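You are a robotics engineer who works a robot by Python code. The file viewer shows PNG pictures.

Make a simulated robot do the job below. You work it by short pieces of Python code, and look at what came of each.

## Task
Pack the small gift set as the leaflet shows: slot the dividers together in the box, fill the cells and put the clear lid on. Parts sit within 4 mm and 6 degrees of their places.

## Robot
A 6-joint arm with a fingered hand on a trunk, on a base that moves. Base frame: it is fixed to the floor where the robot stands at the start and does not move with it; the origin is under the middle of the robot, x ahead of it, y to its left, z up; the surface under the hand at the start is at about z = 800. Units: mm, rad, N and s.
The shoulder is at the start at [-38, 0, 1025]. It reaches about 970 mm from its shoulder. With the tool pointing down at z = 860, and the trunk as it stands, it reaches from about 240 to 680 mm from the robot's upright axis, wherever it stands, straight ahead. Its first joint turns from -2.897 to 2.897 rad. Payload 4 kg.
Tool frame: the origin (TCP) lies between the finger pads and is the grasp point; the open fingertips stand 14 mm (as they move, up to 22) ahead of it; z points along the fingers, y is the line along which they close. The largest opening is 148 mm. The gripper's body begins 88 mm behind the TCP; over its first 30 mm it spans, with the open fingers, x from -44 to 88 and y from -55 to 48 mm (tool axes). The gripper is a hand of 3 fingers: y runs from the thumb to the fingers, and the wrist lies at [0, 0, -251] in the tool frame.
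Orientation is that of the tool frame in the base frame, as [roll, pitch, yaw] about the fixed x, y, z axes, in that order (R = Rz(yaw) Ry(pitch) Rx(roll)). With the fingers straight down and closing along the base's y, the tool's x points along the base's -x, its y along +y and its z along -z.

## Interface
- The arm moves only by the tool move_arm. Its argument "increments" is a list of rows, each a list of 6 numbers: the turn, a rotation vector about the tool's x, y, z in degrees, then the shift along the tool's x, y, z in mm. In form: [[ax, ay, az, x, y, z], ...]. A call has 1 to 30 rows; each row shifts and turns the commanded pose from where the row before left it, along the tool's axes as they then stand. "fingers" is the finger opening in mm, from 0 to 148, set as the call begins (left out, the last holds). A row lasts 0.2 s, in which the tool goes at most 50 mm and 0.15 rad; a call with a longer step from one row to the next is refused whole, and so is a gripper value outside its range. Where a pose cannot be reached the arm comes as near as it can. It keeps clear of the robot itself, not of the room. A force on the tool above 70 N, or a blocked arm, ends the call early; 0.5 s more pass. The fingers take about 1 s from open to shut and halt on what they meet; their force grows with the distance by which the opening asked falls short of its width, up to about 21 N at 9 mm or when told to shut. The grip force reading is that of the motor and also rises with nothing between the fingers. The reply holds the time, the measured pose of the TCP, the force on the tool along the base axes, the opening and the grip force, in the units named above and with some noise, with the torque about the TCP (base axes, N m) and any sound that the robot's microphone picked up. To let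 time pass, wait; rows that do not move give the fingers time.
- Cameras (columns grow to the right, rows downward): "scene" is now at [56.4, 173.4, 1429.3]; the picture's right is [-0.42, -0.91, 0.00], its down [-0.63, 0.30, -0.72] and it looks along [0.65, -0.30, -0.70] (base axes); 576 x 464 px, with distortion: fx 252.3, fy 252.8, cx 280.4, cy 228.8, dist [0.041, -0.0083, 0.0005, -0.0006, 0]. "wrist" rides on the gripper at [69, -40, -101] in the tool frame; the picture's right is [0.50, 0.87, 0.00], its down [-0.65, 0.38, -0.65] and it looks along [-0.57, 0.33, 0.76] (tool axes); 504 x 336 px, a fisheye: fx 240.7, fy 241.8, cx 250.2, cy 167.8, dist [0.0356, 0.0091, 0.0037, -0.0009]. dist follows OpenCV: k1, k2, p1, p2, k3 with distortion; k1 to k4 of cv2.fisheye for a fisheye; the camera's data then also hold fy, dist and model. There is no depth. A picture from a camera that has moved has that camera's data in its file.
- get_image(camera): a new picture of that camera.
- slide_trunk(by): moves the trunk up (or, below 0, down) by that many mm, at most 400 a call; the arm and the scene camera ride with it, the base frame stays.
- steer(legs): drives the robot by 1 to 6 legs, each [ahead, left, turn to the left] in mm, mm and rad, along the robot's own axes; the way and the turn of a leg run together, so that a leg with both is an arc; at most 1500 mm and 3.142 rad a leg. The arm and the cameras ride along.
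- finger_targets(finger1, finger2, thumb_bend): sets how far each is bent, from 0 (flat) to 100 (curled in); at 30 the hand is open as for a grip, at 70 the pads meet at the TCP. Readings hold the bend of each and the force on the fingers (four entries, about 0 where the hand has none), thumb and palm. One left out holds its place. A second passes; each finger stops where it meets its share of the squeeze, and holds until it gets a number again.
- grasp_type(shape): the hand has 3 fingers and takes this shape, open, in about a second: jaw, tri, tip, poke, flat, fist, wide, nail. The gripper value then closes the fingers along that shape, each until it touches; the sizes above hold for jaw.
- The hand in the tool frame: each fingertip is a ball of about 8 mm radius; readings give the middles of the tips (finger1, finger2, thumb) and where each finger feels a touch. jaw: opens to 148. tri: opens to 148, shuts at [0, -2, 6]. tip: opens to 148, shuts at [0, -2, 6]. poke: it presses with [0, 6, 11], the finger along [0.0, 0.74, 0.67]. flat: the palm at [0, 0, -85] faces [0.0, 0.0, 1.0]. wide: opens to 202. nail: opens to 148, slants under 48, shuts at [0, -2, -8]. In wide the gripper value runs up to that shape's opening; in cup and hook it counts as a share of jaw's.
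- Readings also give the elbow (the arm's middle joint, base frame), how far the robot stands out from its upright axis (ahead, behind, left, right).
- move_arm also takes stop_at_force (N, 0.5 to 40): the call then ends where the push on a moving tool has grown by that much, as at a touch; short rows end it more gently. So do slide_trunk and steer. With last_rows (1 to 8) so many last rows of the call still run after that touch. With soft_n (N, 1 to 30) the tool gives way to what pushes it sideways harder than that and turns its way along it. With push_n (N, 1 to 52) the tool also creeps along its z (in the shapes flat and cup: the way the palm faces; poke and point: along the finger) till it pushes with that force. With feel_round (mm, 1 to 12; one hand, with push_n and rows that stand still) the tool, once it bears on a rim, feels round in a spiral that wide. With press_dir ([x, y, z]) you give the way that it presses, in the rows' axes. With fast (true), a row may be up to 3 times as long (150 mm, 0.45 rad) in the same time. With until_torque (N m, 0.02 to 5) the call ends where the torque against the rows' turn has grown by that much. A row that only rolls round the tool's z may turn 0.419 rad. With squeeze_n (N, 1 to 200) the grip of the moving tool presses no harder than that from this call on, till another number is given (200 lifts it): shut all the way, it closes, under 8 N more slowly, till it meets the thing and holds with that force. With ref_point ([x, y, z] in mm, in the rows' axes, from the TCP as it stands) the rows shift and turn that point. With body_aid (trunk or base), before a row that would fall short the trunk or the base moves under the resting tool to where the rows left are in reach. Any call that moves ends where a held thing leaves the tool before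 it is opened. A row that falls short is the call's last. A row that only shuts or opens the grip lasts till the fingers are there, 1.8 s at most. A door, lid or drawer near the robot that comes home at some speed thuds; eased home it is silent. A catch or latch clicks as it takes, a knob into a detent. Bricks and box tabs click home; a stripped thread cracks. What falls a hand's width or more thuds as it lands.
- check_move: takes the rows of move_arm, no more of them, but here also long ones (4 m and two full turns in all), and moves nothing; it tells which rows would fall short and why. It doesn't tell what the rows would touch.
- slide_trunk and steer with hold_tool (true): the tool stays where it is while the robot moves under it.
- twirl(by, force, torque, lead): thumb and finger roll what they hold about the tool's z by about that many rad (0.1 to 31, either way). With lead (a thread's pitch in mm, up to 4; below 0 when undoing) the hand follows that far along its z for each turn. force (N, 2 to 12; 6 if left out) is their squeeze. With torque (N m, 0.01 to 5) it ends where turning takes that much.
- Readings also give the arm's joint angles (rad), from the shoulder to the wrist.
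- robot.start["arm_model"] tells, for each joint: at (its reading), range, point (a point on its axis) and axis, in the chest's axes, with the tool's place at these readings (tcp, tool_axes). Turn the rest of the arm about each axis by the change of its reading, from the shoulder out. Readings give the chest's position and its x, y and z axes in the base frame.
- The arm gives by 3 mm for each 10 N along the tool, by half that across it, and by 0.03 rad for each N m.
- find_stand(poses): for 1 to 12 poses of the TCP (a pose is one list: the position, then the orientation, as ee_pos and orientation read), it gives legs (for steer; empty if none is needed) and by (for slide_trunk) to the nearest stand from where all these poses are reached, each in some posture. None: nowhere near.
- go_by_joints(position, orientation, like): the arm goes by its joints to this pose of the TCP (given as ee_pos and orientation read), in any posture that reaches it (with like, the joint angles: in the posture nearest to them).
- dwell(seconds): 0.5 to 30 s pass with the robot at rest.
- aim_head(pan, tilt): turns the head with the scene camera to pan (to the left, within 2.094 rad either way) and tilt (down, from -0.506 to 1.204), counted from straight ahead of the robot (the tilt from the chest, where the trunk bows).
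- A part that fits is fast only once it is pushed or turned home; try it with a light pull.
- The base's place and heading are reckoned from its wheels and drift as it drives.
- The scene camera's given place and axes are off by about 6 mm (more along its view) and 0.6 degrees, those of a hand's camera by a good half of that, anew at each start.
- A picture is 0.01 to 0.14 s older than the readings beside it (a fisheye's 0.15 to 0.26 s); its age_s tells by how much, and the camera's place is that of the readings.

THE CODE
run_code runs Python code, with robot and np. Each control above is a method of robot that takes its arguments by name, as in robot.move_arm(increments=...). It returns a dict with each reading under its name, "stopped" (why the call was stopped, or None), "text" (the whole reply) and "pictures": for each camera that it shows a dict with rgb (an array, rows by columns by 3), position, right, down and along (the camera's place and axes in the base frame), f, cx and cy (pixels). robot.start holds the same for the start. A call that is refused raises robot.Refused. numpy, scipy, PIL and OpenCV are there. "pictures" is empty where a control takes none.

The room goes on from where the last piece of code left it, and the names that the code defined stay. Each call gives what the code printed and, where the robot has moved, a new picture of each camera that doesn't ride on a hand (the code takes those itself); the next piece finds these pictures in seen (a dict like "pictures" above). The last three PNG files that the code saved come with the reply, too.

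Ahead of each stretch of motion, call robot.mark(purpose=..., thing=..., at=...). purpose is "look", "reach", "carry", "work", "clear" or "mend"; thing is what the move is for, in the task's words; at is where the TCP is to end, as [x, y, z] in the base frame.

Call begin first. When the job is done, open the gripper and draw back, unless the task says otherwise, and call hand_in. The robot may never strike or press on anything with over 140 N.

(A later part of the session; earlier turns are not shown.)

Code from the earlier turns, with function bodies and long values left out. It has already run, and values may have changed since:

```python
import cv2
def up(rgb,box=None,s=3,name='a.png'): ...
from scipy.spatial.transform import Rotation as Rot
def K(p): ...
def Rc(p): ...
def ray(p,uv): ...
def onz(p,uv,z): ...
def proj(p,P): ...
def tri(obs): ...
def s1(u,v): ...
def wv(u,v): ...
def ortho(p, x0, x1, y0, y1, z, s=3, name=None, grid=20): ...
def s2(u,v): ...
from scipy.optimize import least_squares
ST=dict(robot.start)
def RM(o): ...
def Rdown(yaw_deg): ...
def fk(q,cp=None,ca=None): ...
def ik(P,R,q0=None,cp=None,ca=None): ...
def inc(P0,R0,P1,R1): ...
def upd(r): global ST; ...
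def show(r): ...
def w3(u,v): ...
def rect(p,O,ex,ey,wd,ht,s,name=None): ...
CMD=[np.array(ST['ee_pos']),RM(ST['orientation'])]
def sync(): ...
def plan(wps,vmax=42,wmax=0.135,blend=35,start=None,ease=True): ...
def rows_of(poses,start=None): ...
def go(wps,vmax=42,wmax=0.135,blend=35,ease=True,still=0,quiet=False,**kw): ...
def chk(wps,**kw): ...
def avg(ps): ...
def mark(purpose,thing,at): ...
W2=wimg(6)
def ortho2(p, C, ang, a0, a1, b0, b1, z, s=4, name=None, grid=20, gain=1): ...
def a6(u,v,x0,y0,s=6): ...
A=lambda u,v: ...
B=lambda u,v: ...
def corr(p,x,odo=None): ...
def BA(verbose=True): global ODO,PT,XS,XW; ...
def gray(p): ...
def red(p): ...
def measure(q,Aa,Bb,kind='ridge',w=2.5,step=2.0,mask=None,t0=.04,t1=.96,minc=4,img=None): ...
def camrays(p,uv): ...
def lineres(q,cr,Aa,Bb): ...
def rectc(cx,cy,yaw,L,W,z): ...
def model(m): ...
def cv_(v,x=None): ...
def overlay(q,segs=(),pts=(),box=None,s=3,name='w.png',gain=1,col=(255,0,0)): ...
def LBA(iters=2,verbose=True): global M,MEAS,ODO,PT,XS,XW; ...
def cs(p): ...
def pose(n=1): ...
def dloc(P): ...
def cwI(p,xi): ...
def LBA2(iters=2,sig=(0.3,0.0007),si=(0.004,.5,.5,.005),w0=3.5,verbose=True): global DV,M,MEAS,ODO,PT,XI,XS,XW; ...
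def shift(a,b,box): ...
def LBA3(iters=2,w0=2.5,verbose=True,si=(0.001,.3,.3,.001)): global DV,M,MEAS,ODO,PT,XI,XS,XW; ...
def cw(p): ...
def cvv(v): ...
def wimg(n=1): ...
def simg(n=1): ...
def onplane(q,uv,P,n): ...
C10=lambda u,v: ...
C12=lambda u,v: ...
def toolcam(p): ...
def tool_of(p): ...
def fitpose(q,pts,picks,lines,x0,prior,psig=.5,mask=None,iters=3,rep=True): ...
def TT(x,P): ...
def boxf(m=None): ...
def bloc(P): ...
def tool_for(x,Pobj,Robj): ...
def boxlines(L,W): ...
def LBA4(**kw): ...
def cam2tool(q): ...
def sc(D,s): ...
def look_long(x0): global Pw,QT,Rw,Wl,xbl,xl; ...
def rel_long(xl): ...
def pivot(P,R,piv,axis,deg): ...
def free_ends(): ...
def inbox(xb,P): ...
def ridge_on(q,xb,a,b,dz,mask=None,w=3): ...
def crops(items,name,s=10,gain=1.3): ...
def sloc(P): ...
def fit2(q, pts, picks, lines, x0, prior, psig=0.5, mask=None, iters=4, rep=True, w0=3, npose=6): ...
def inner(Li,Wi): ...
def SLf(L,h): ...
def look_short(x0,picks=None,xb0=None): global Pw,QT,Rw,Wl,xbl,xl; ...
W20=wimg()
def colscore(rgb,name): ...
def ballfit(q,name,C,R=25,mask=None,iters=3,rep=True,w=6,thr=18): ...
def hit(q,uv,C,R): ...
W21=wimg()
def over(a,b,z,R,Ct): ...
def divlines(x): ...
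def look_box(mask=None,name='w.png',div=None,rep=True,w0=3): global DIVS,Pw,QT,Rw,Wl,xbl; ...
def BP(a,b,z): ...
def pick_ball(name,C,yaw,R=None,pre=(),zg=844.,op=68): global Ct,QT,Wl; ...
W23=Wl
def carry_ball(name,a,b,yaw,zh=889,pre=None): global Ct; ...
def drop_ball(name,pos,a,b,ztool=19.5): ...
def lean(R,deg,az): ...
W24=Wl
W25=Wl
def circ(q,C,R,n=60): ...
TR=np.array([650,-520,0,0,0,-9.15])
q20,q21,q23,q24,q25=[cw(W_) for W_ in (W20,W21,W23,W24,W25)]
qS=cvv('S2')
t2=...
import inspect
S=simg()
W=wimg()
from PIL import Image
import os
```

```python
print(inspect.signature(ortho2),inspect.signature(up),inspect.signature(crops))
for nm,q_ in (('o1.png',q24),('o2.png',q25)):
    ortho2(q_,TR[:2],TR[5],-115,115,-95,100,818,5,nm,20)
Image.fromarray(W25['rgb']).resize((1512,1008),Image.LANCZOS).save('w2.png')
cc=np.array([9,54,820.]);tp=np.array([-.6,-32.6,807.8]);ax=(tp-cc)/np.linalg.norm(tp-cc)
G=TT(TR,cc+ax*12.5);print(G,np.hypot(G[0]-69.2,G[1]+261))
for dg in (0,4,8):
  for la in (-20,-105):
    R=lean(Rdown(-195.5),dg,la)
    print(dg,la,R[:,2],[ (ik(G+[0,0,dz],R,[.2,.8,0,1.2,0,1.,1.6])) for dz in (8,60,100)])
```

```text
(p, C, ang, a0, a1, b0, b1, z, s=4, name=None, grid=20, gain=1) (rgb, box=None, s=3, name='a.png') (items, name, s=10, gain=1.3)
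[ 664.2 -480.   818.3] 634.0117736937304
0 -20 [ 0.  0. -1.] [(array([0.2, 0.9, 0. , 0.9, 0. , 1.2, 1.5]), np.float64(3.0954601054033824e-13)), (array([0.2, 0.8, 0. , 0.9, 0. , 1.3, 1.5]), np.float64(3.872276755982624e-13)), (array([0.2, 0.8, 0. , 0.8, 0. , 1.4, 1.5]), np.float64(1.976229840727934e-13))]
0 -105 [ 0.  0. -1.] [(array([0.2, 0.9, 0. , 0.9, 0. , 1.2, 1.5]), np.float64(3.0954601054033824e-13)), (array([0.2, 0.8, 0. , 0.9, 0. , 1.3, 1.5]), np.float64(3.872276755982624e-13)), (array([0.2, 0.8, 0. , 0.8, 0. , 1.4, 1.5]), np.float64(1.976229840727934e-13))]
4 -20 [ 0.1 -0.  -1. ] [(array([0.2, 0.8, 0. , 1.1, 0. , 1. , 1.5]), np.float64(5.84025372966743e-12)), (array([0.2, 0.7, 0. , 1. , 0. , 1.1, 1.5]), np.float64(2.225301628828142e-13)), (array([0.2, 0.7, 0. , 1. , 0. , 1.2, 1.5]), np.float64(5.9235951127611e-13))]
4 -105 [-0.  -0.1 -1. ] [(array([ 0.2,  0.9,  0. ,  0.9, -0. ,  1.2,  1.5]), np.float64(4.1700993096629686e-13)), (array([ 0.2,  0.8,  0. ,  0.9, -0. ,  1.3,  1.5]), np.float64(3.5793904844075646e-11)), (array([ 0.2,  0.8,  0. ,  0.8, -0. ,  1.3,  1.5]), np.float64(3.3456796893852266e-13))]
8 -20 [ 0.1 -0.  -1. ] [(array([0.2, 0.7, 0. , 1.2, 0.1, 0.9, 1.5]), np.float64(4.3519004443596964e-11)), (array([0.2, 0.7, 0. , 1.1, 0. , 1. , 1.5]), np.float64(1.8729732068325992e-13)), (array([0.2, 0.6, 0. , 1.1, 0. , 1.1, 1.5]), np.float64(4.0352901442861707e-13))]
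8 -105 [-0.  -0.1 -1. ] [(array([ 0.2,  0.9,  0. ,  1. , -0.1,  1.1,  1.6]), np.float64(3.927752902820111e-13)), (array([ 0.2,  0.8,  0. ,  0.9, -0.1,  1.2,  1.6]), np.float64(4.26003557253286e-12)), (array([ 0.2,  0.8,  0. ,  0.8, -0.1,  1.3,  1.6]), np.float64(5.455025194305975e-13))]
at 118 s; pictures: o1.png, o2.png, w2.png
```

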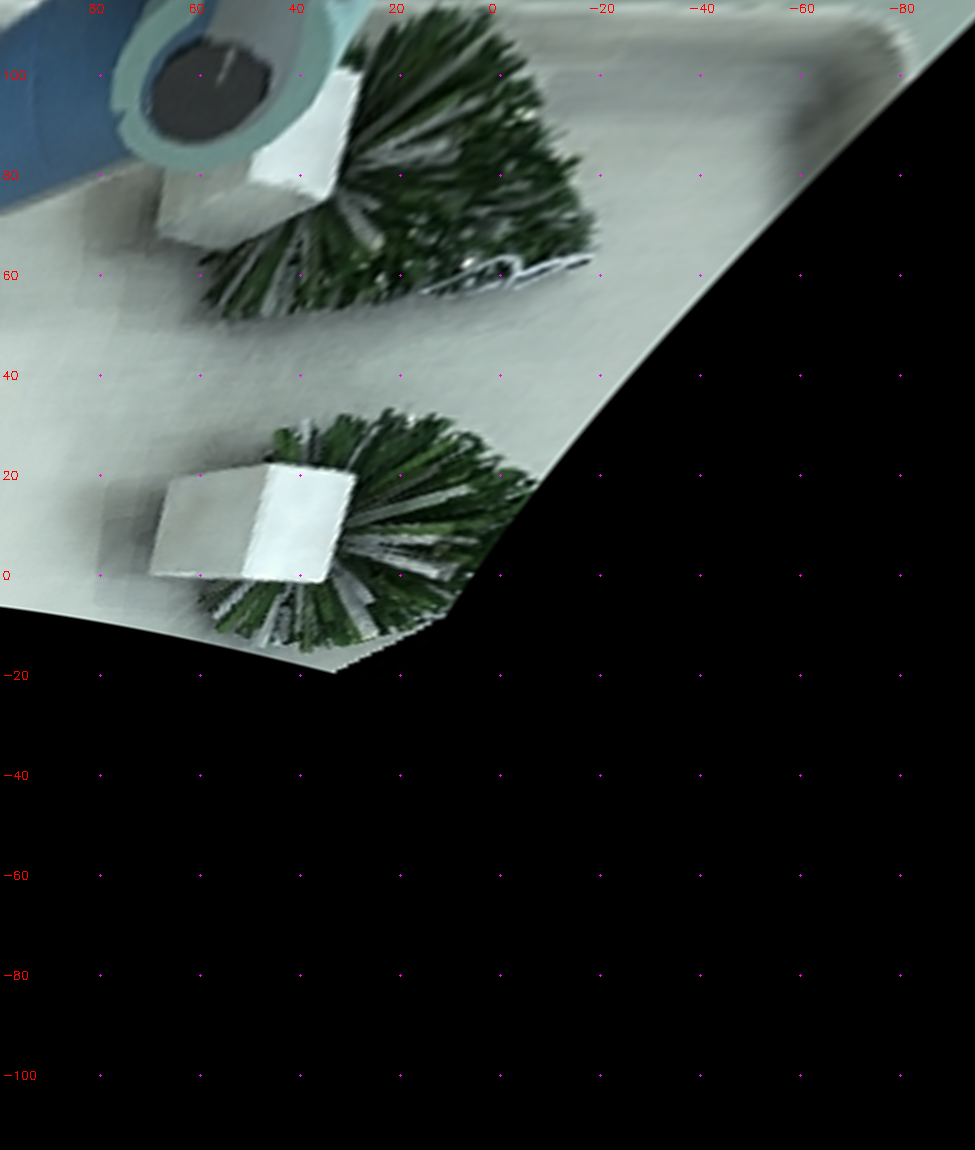

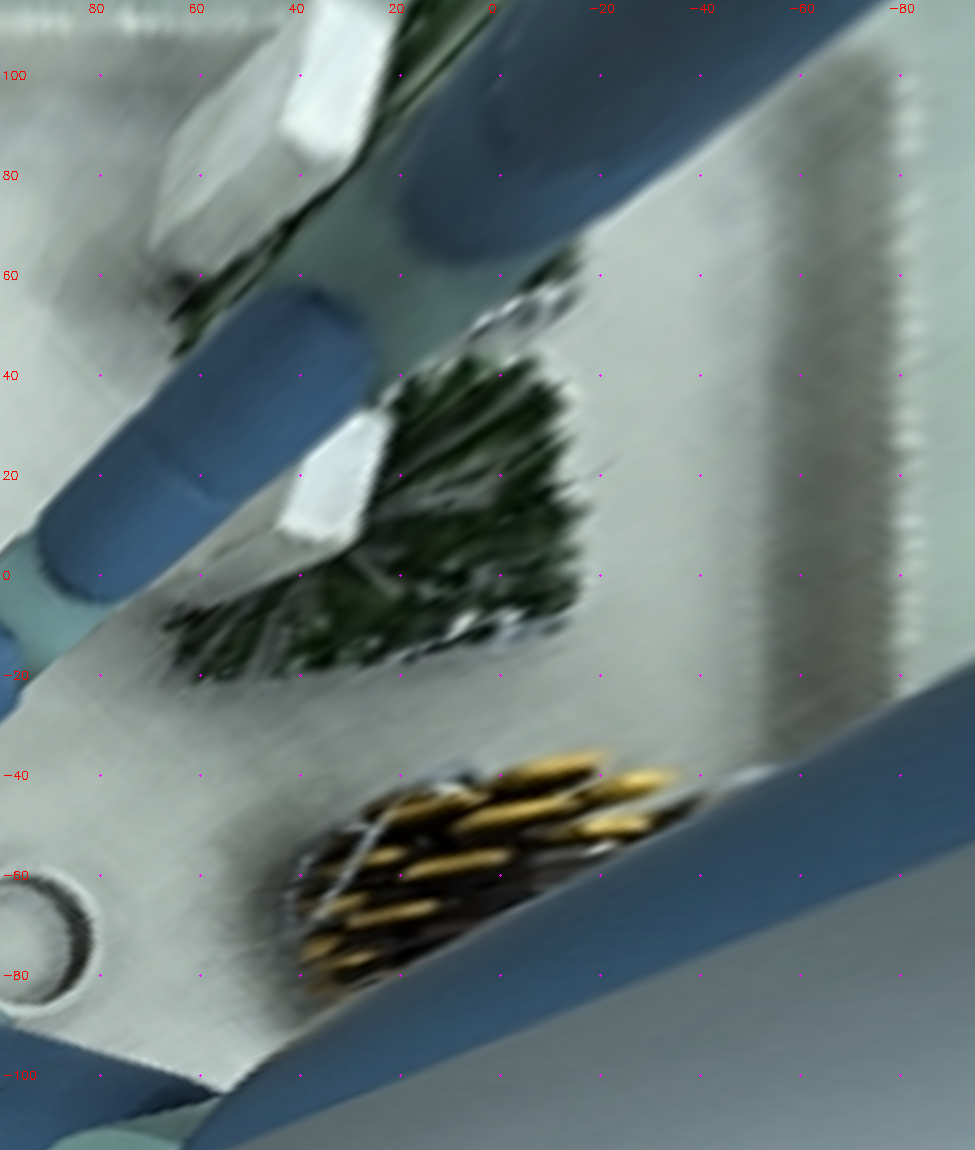

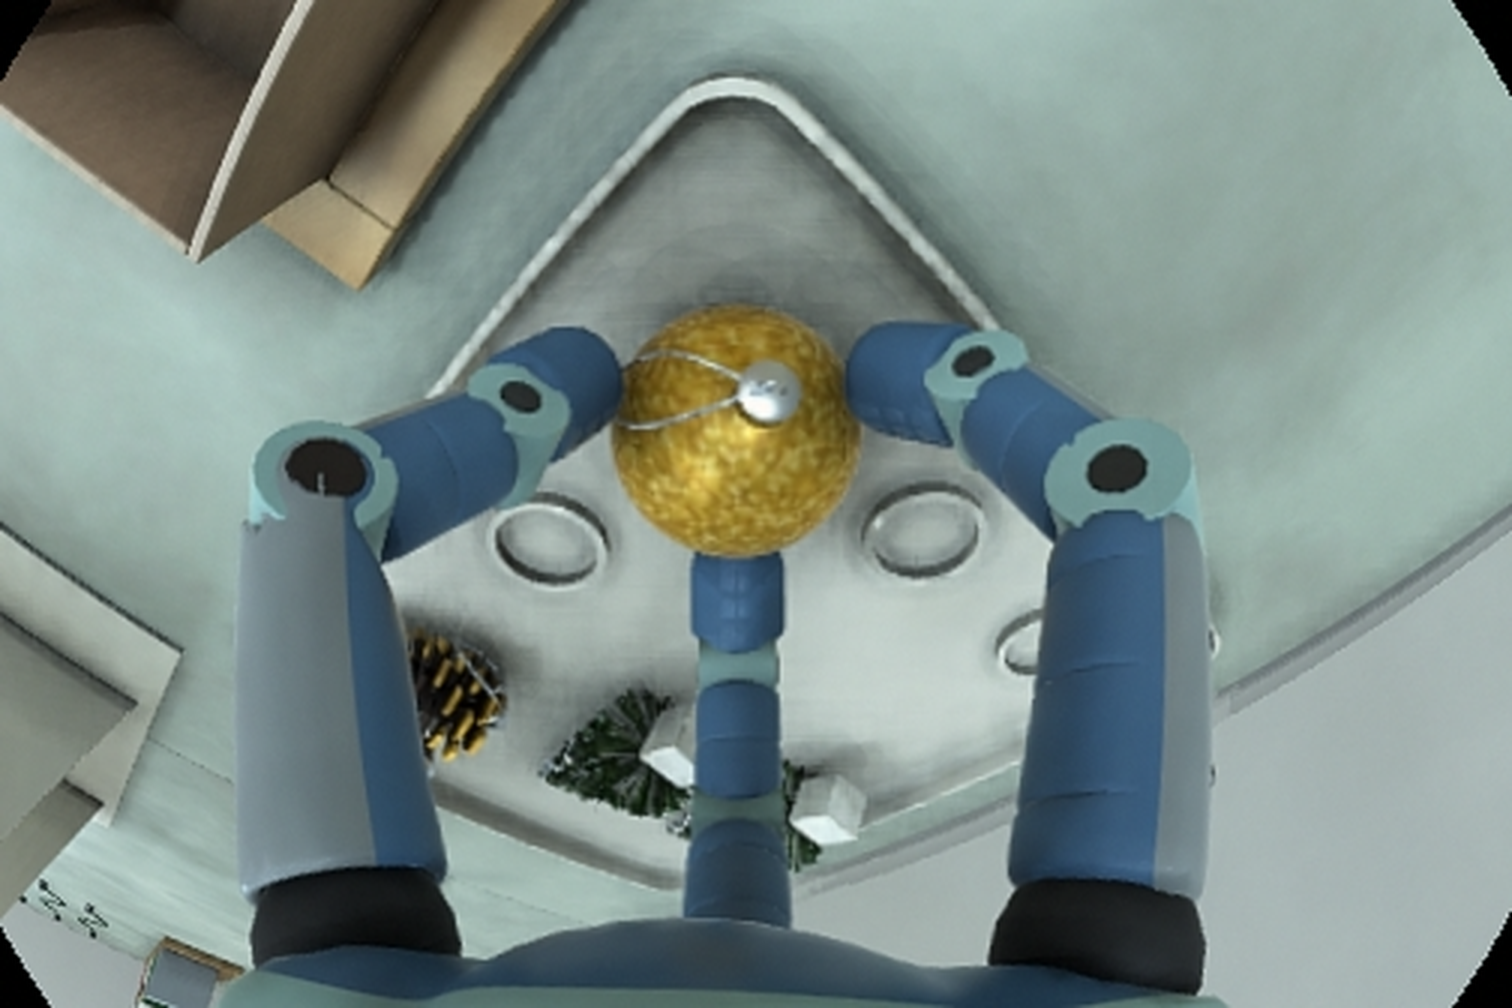

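```python
Rt=Rdown(-195.5);G=TT(TR,cc+ax*12.5);H=np.r_[G[:2],880]
mark('reach','tree',np.r_[G[:2],827])
P=CMD[0].copy();d=H-P;d[2]=0;d/=np.linalg.norm(d)
wps=[(P+[0,0,18],None,16),(P+d*25+[0,0,42],Rdown(-64)),(H-d*25+[0,0,35],Rdown(-190)),(H,Rt,20)]
chk(wps)
r=go(wps,still=2,fingers=60)
W30=wimg();q30=cw(W30);QT=toolcam(W30)
Image.fromarray(W30['rgb']).resize((1512,1008),Image.LANCZOS).save('w.png')
ortho2(q30,TR[:2],TR[5],-115,115,-95,100,818,5,'o1.png',20);
```

```text
22 every row is in reach
fingertips at the last pose, as now bent (base frame): [[688.0, -507.0, 873.0], [629.0, -490.0, 873.0], [673.0, -448.0, 874.0]]
{'stopped': None, 't': 123.2, 'ee_pos': [663.1, -481.0, 879.6], 'orientation': [3.138, 0.001, -0.274], 'ft_force': [-0.1, 0.0, 0.0], 'ft_torque': [-0.01, -0.04, 0.02], 'width': 60.6, 'finger_force': 0.1, 'bend': [54.0, 54.0, 53.0], 'finger forces': [0.0, 0.0, 0.1, 0.0, 0.0, 0.0], 'fingertips': [[32.0, 18.6, 5.6], [-32.7, 19.2, 5.5], [-0.7, -38.5, 5.9]]}
at 123 s; pictures: scene, w.png, o1.png
```

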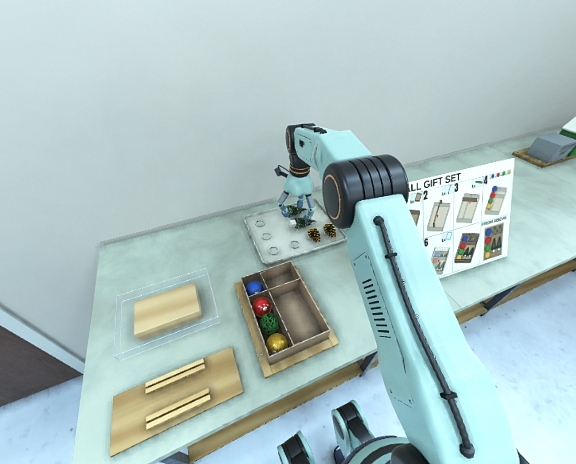

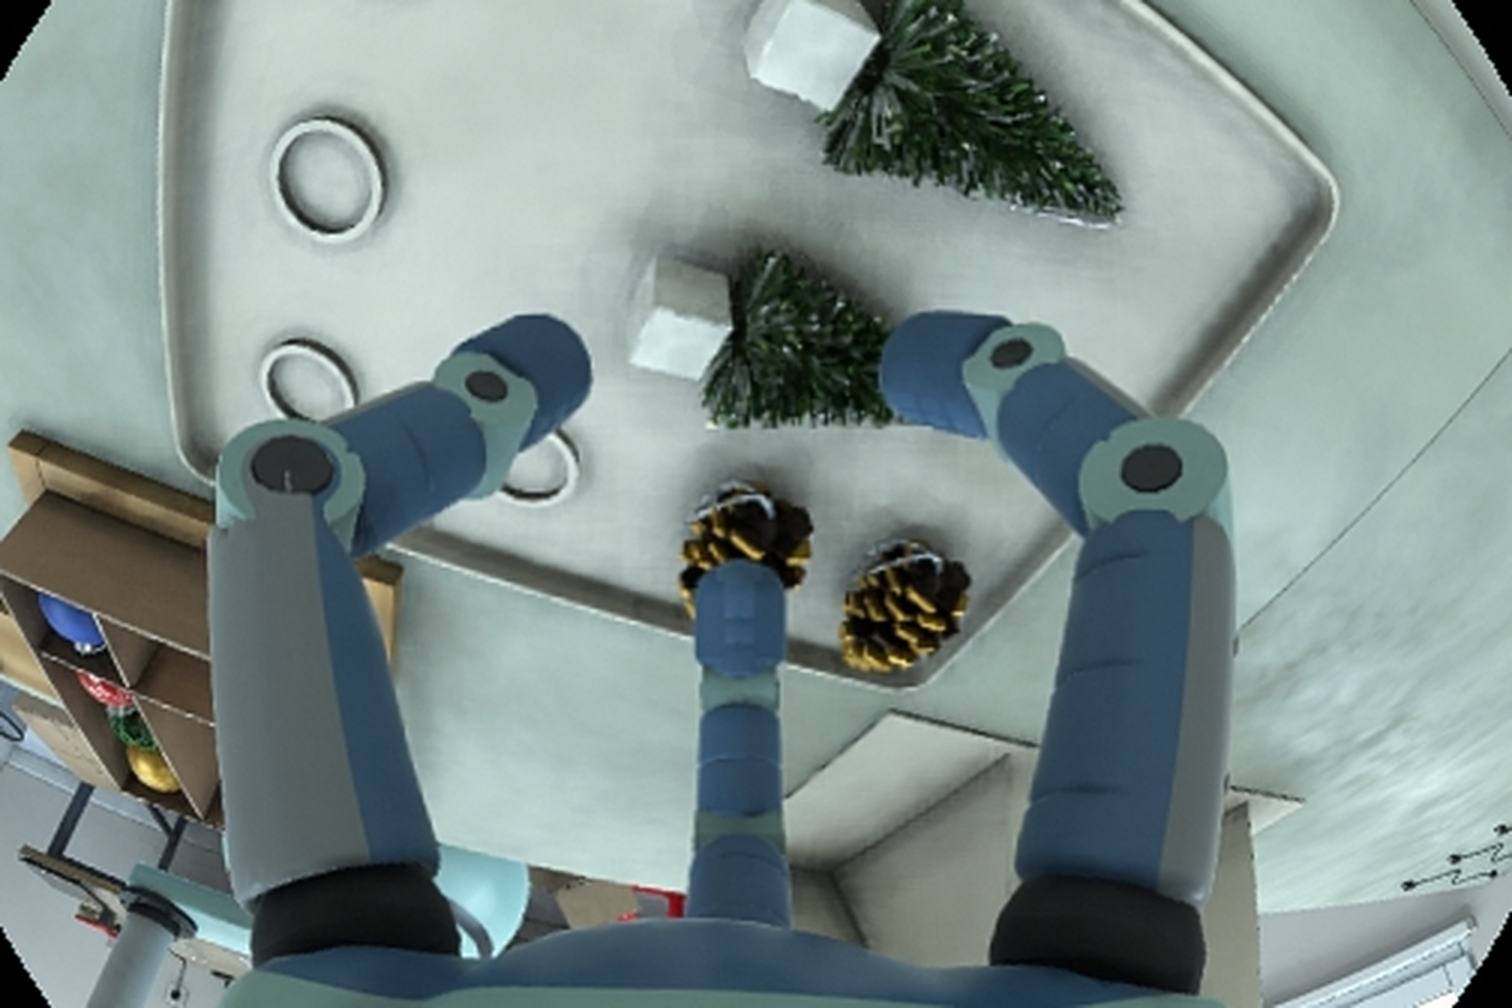

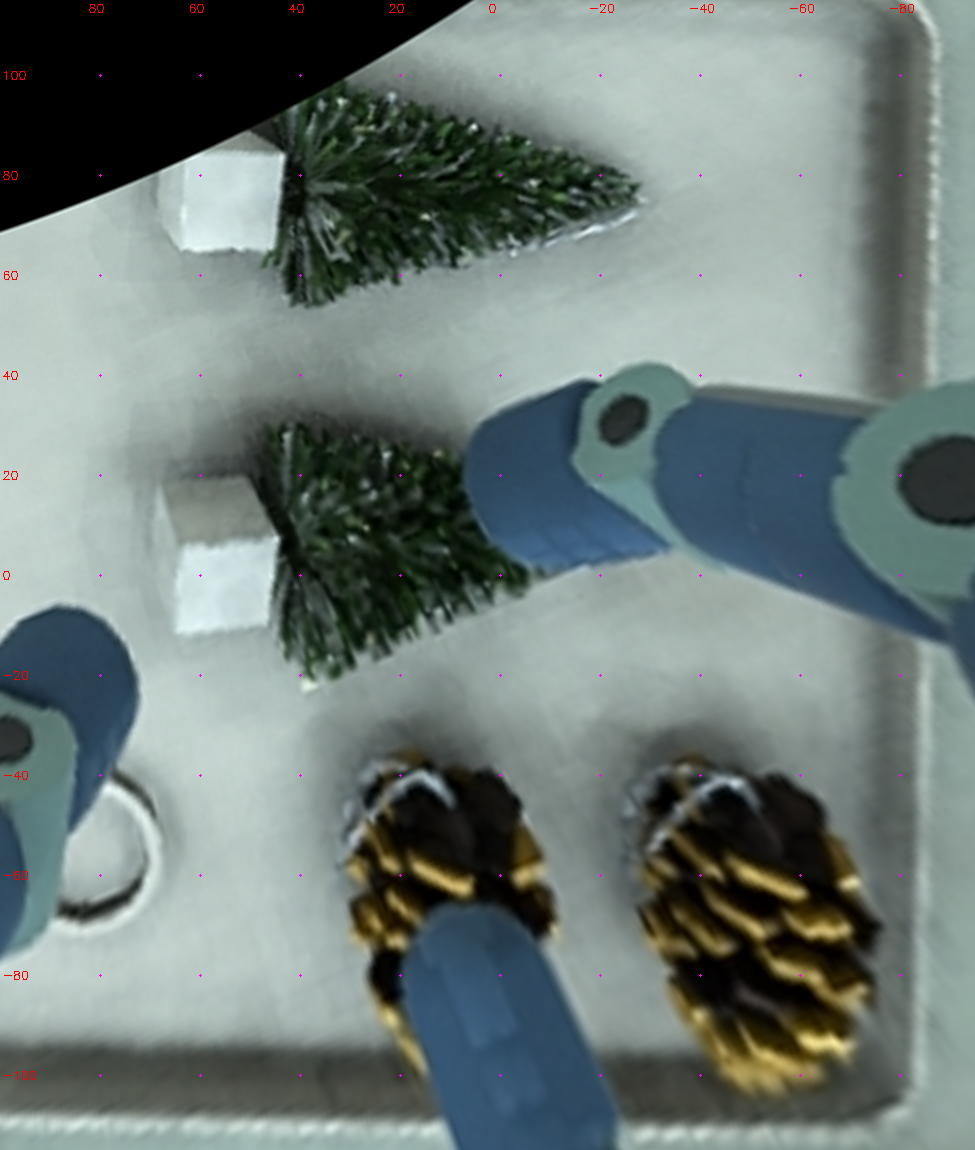

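```python
def zoom(p,box,s,name,gain=1.0,step=10):
    im=Image.fromarray(cv2.convertScaleAbs(p['rgb'],alpha=gain)).crop(box);im=np.array(im.resize((im.width*s,im.height*s),Image.BICUBIC))
    for u in range((box[0]//step+1)*step,box[2],step):
        c=int((u-box[0]+.5)*s);cv2.putText(im,str(u),(c-12,12),0,0.4,(255,0,0),1)
        for v in range((box[1]//step+1)*step,box[3],step):
            cv2.circle(im,(c,int((v-box[1]+.5)*s)),1,(255,0,255),-1)
    for v in range((box[1]//step+1)*step,box[3],step): cv2.putText(im,str(v),(1,int((v-box[1]+.5)*s)+4),0,0.4,(255,0,0),1)
    Image.fromarray(im).save(name)
    return lambda x,y:((x+.5)/s-.5+box[0],(y+.5)/s-.5+box[1])
z30=zoom(W30,(200,0,390,150),8,'w.png')
Image.fromarray(W24['rgb']).resize((1512,1008),Image.LANCZOS).save('w2.png')
```

```text
at 123 s; pictures: w.png, w2.png
```

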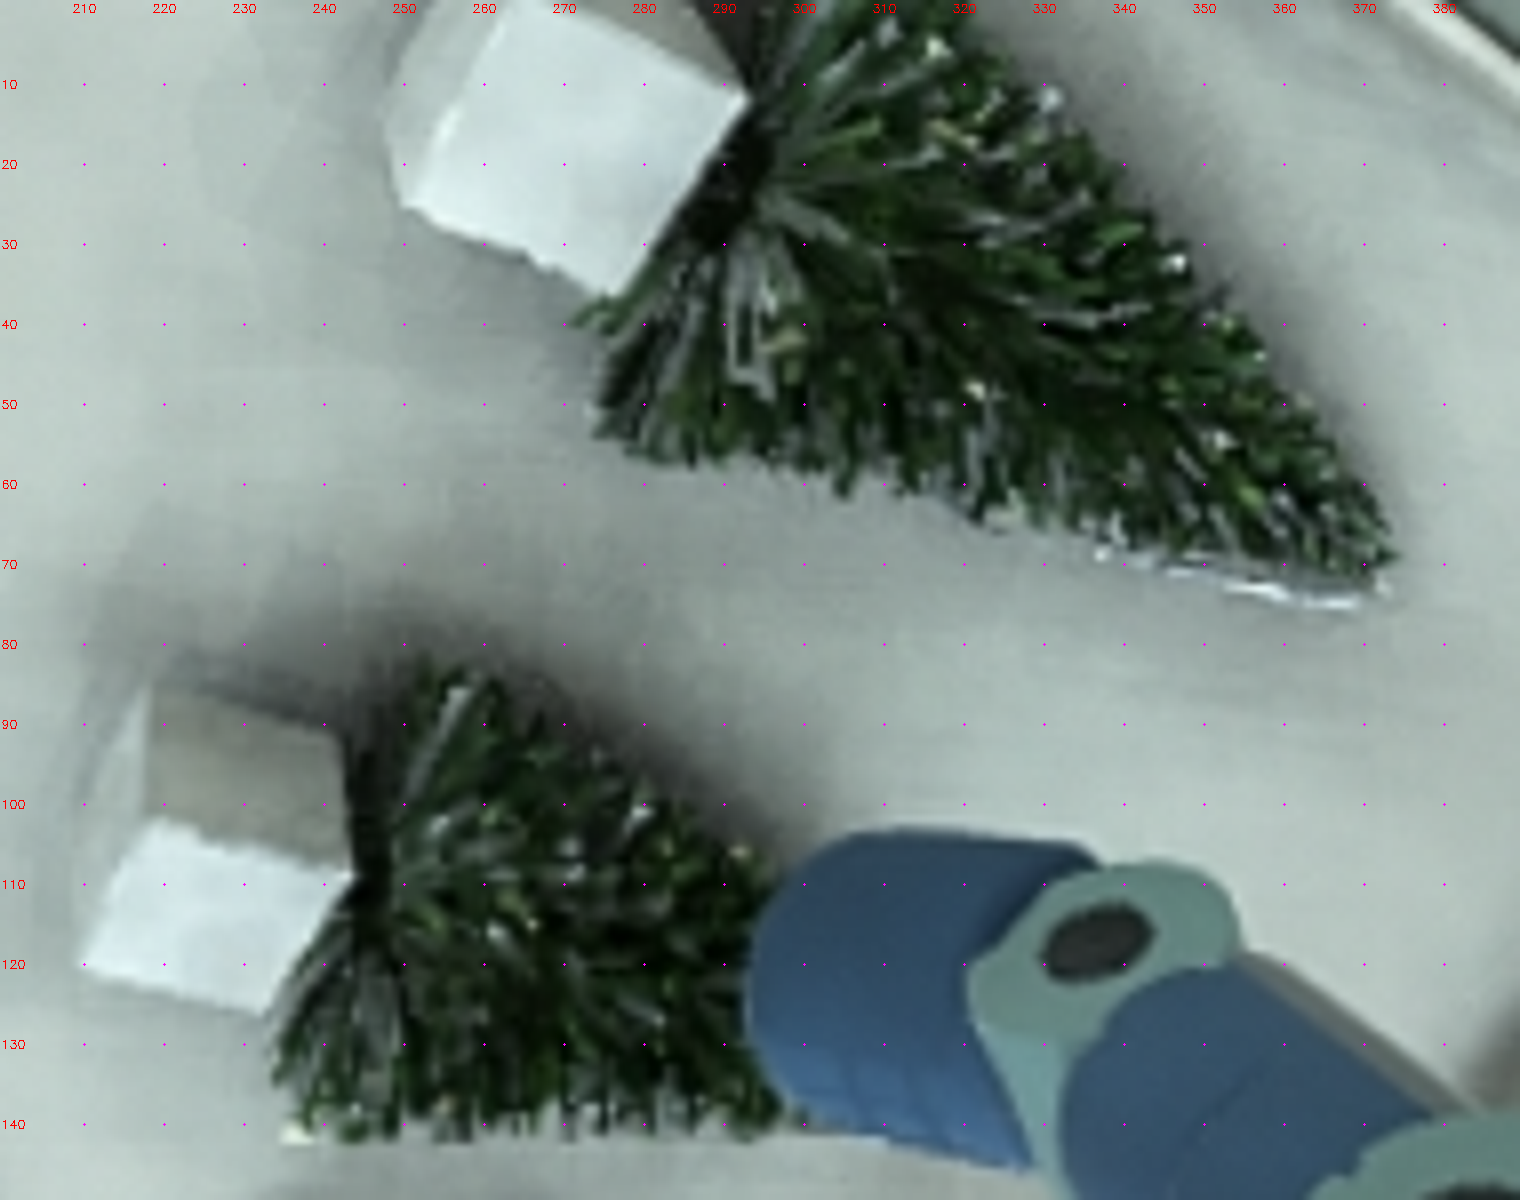

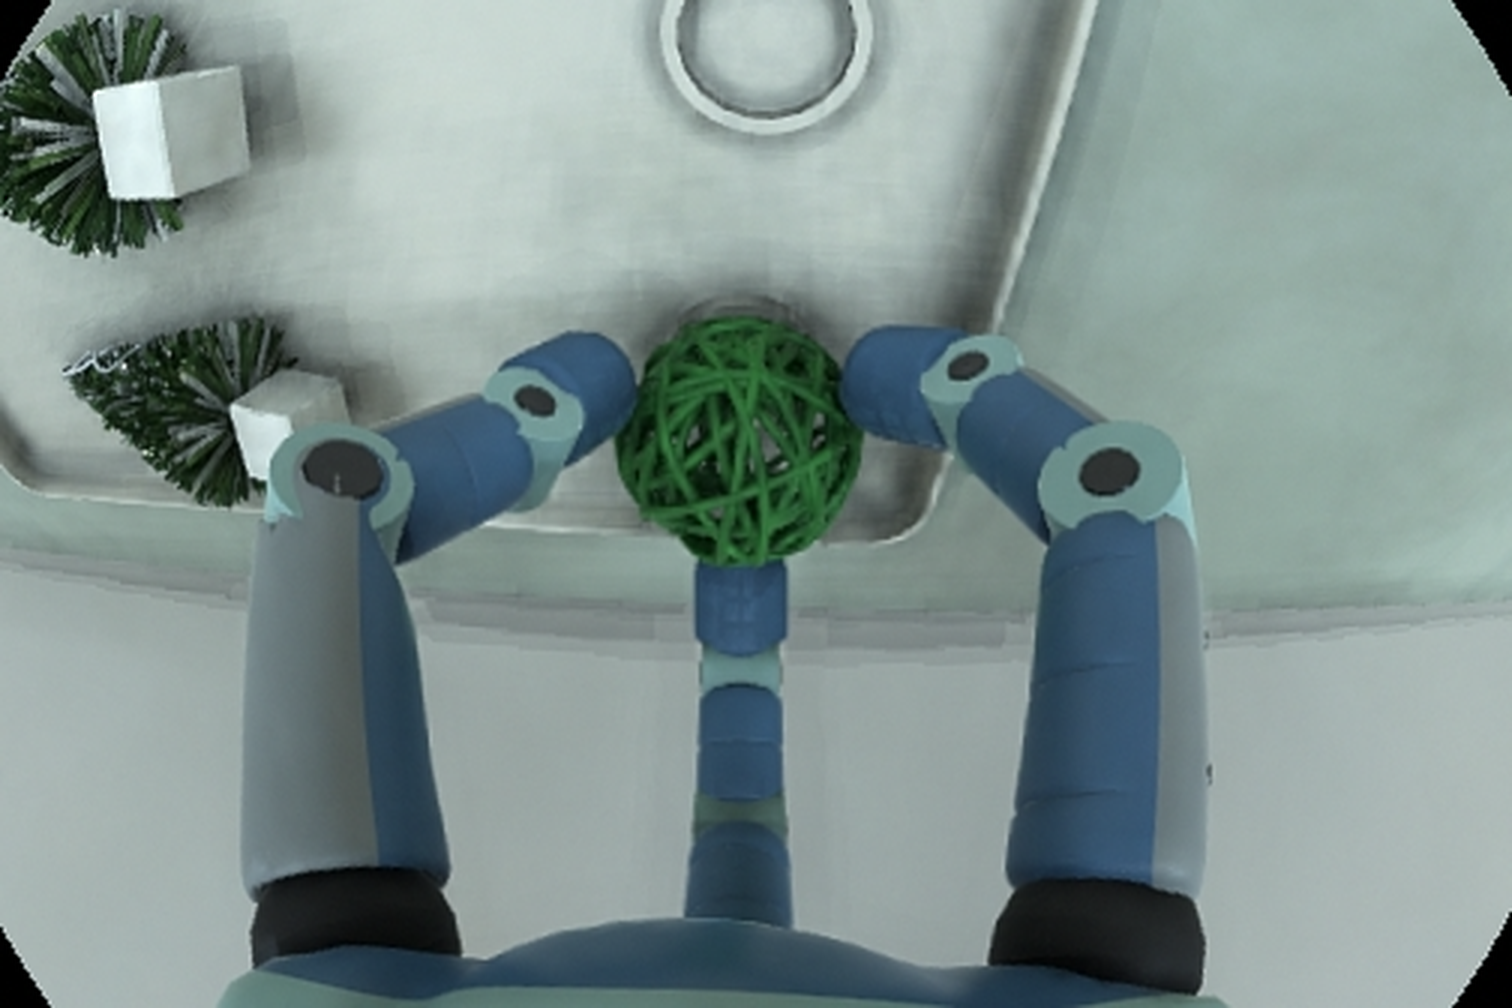

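```python
def tpts(s,l,L):
    d={'tip':(L,0,0)}
    for a,x in (('E',0),('I',l)):
        for b,y in (('L',s/2),('R',-s/2)):
            for c,z in (('t',s/2),('b',-s/2)): d[a+b+c]=(x,y,z)
    return d
def TE(x,P): # x: pos, roll,pitch,yaw(deg)
    return np.array(P,float)@Rot.from_euler('xyz',x[3:6],degrees=True).as_matrix().T+x[:3]
ob2=[(q30,{'ELt':z30(150,818),'ERt':z30(80,965),'ILt':z30(355,878),'IRt':z30(262,1016),'ELb':z30(152,680),'ILb':z30(341,735)}),
     (q24,{'IRt':w3(93,93),'ERt':w3(160,80),'ELt':w3(175,198),'ILt':w3(110,198),'ERb':w3(240,66),'ELb':w3(248,173)})]
ob1=[(q30,{'ERt':z30(402,203),'IRt':z30(610,300),'ILt':z30(750,97),'tip':z30(1390,572)}),
     (q24,{'IRt':w3(231,404),'ERb':w3(338,378),'IRb':w3(283,368),'tip':w3(66,373)})]
def f(x):
    D=tpts(*x[12:15]);res=[]
    for xx,ob in ((x[:6],ob2),(x[6:12],ob1)):
        for q_,pk in ob: res.append((proj(q_,TE(xx,[D[k] for k in pk]))-np.array(list(pk.values()))).ravel())
    return np.concatenate(res)
x0=np.r_[TT(TR,(9,63,821)),12,9,-105,TT(TR,(78,63,821)),12,9,-103,19,19,98]
s=least_squares(f,x0,loss='soft_l1');x=s.x;print(x.round(1).tolist(),s.fun.round(1))
T2=x[:6];T1=x[6:12];TS=x[12:]
for T in (T2,T1): print(inbox(TR,T[:3]),inbox(TR,TE(T,(TS[2],0,0))))
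def treesegs(T,R0=21.,x0=21.,R1=3.,cone=True):
    D=tpts(*TS);sg=[]
    for a,b in [('ELt','ERt'),('ERt','ERb'),('ERb','ELb'),('ELb','ELt'),('ILt','IRt'),('ELt','ILt'),('ERt','IRt'),('ELb','ILb'),('ERb','IRb'),('ILt','ILb'),('IRt','IRb')]: sg.append((TE(T,D[a]),TE(T,D[b])))
    t=np.linspace(0,2*np.pi,25)
    if cone:
      for xx in np.linspace(x0,TS[2],5):
        rr=R0+(R1-R0)*(xx-x0)/(TS[2]-x0);c=TE(T,np.c_[np.full(25,xx),rr*np.cos(t),rr*np.sin(t)]);sg+=list(zip(c[:-1],c[1:]))
    return sg
overlay(q30,treesegs(T2,21,27)+treesegs(T1,21,27),box=(200,0,390,150),s=8,name='w.png')
overlay(q24,treesegs(T2,21,27)+treesegs(T1,21,27),box=(0,0,130,180),s=7,name='w2.png')
```

```text
[668.5, -455.7, 825.8, 13.9, 10.0, -100.1, 736.9, -467.5, 825.7, 10.1, 11.7, -100.5, 18.3, 17.9, 105.3] [ 0.1  0.8 -0.1  0.4 -0.5  0.6  0.6  0.2  0.7  0.5  0.3  0.9  0.4 -0.1
 -0.3  0.6  0.1 -0.2  0.7  0.6  0.8  0.7  1.6 -0.4  0.5  0.9  1.2  0.3
 -0.4  0.2 -0.   1.4  0.3  1.4  1.7 -0.1  0.7 -0.3  0.7  0.4]
[  8.1  66.5 825.8] [  6.3 -37.3 807.6]
[ 77.4  65.6 825.7] [ 74.9 -37.5 804.3]
at 123 s; pictures: w.png, w2.png
```

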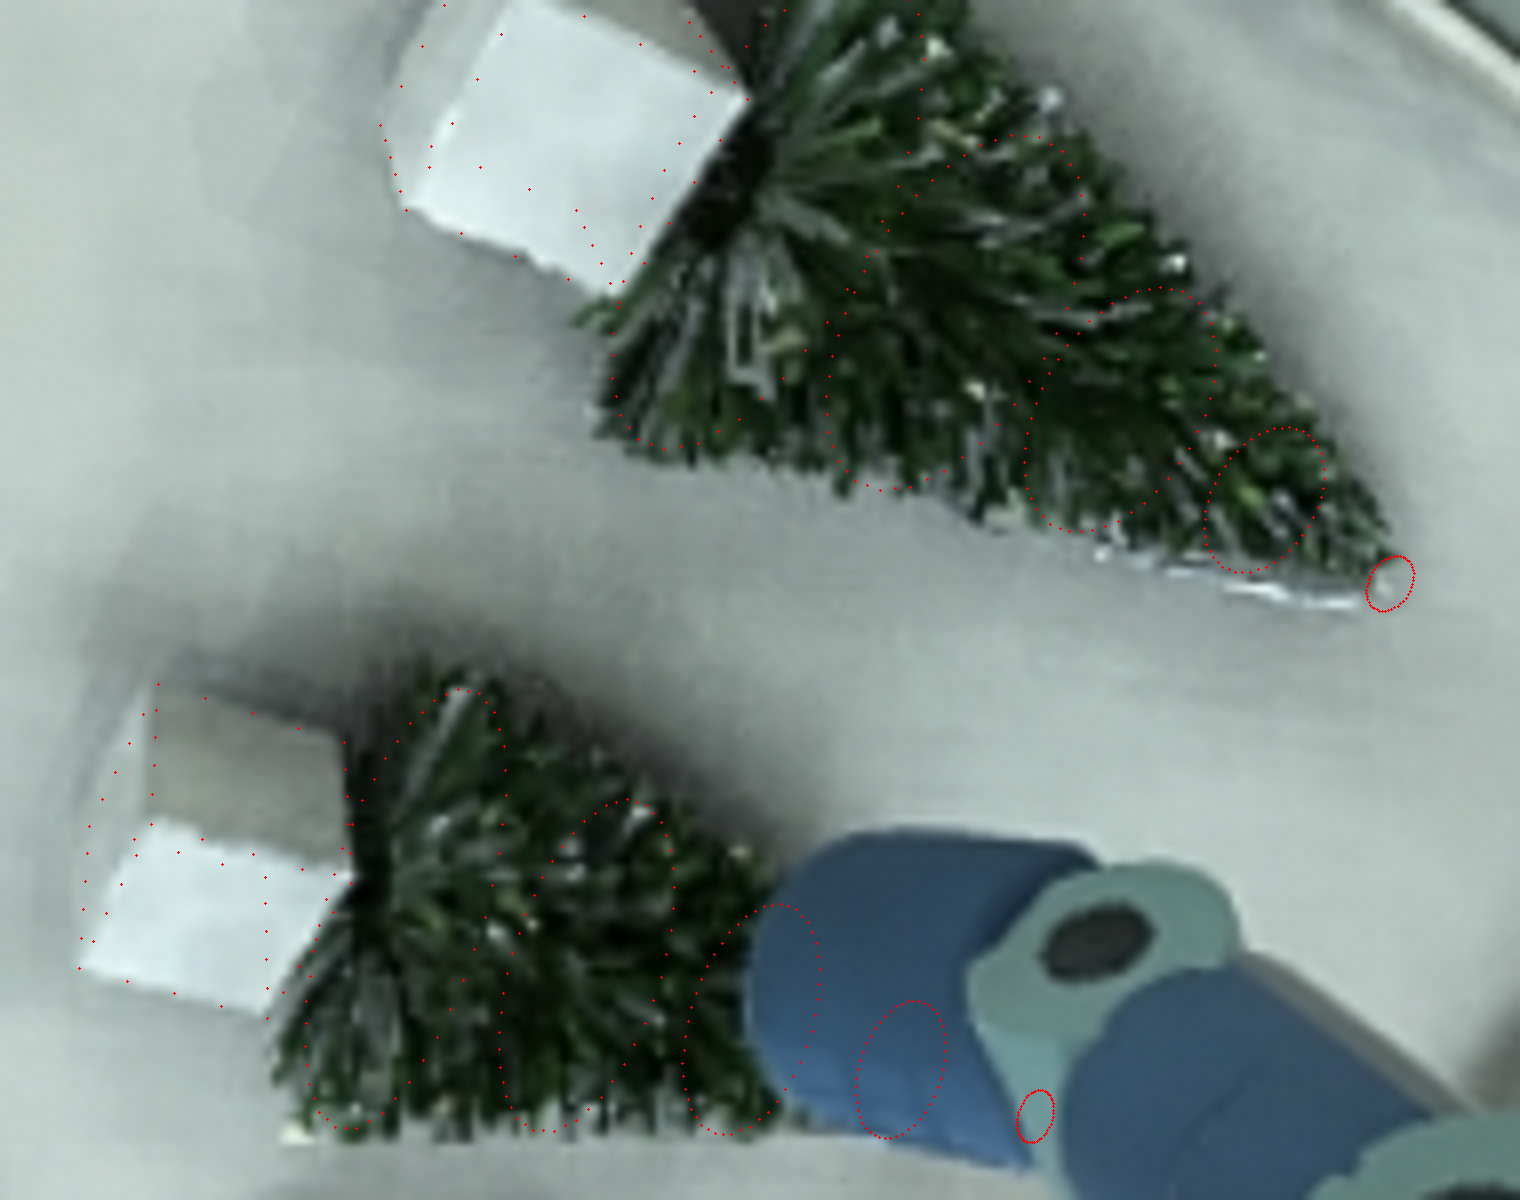

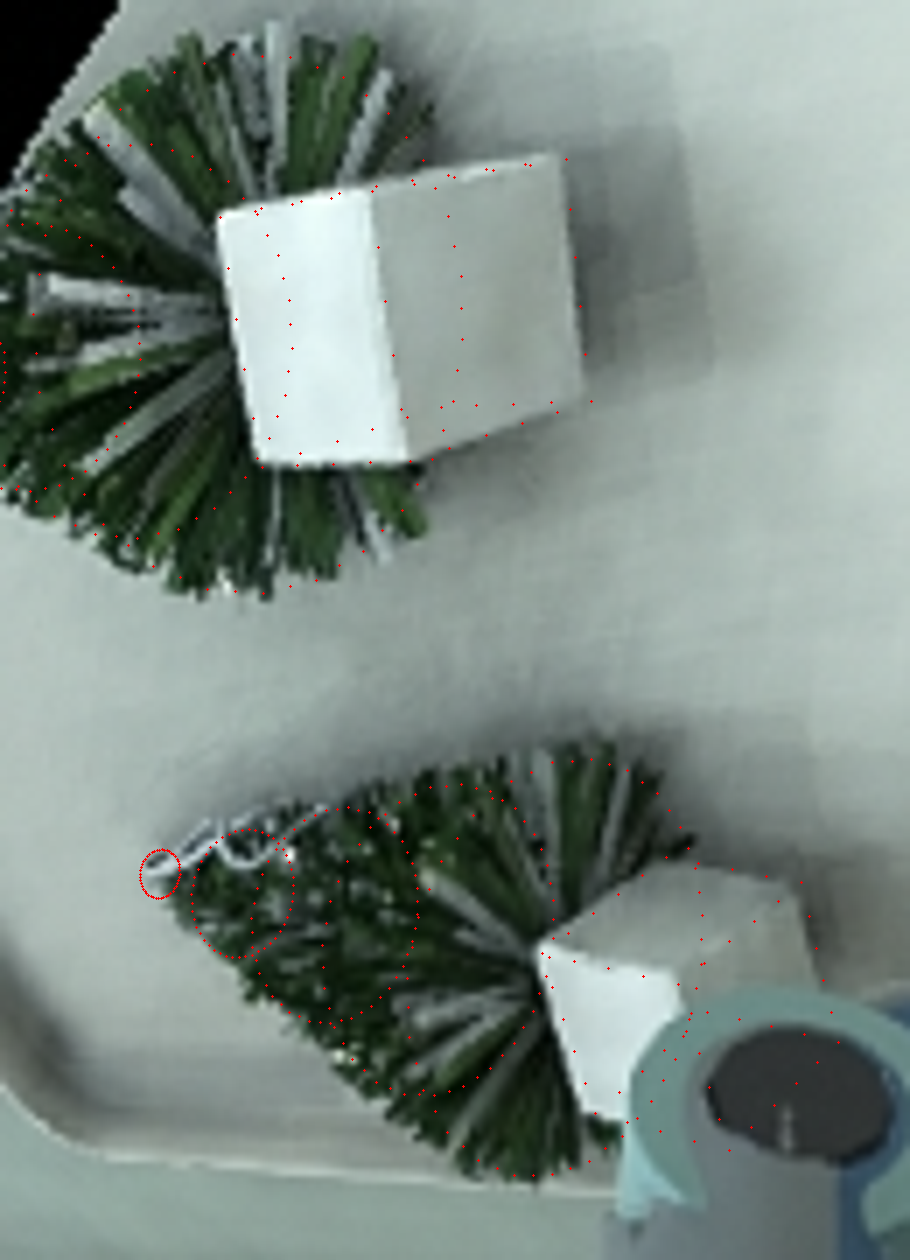

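```python
Pw,Rw=cam2tool(q30);print(Pw,CMD[0],ST['ee_pos'],np.degrees(Rot.from_matrix(Rw@CMD[1].T).as_rotvec()))
yw=T2[5];dv=np.array([np.cos(np.radians(yw)),np.sin(np.radians(yw)),0])
G=T2[:3]+dv*22.8;G[2]=832.5
Gc=G+np.r_[(CMD[0]-Pw)[:2]*.6,0.5];Rt=Rdown(yw-90);print(G,Gc)
mark('reach','tree',Gc)
r=go([(np.r_[Gc[:2],858],Rt,14),(Gc,Rt,12)],blend=10,quiet=True);print(r['stopped'],r['ee_pos'],r['ft_force'],r['finger forces'])
if not r['stopped'] and max(r['finger forces'])<.8:
    r=go([],still=1,fingers=0,squeeze_n=7)
W31=wimg();q31=cw(W31);overlay(q31,treesegs(T2,22,26),s=3,name='w.png');print(r.get('touch'))
```

```text
[ 664.8 -479.3  878.5] [ 664.2 -480.   880. ] [663.1, -481.0, 879.6] [-0.3  0.3 -0.2]
[ 664.5 -478.1  832.5] [ 664.2 -478.5  833. ]
None [662.6, -479.9, 832.2] [-0.9, 0.3, 0.3] [0.1, 0.0, 0.0, 0.0, 0.0, 0.0]
{'stopped': None, 't': 126.2, 'ee_pos': [662.7, -480.0, 832.3], 'orientation': [3.139, 0.003, -0.18], 'ft_force': [-0.1, 0.1, 0.1], 'ft_torque': [0.0, 0.0, 0.02], 'width': 39.1, 'finger_force': 7.2, 'bend': [60.0, 60.0, 59.0], 'finger forces': [4.8, 4.7, 0.1, 0.1, 4.4, 0.1], 'fingertips': [[22.7, 13.2, 6.4], [-23.4, 13.4, 5.1], [0.9, -28.1, 5.9]]}
[[16.3, 11.8, 7.5], [-17.1, 11.8, 5.6], [0.0, -22.2, 7.6]]
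at 126 s; pictures: scene, w.png
```

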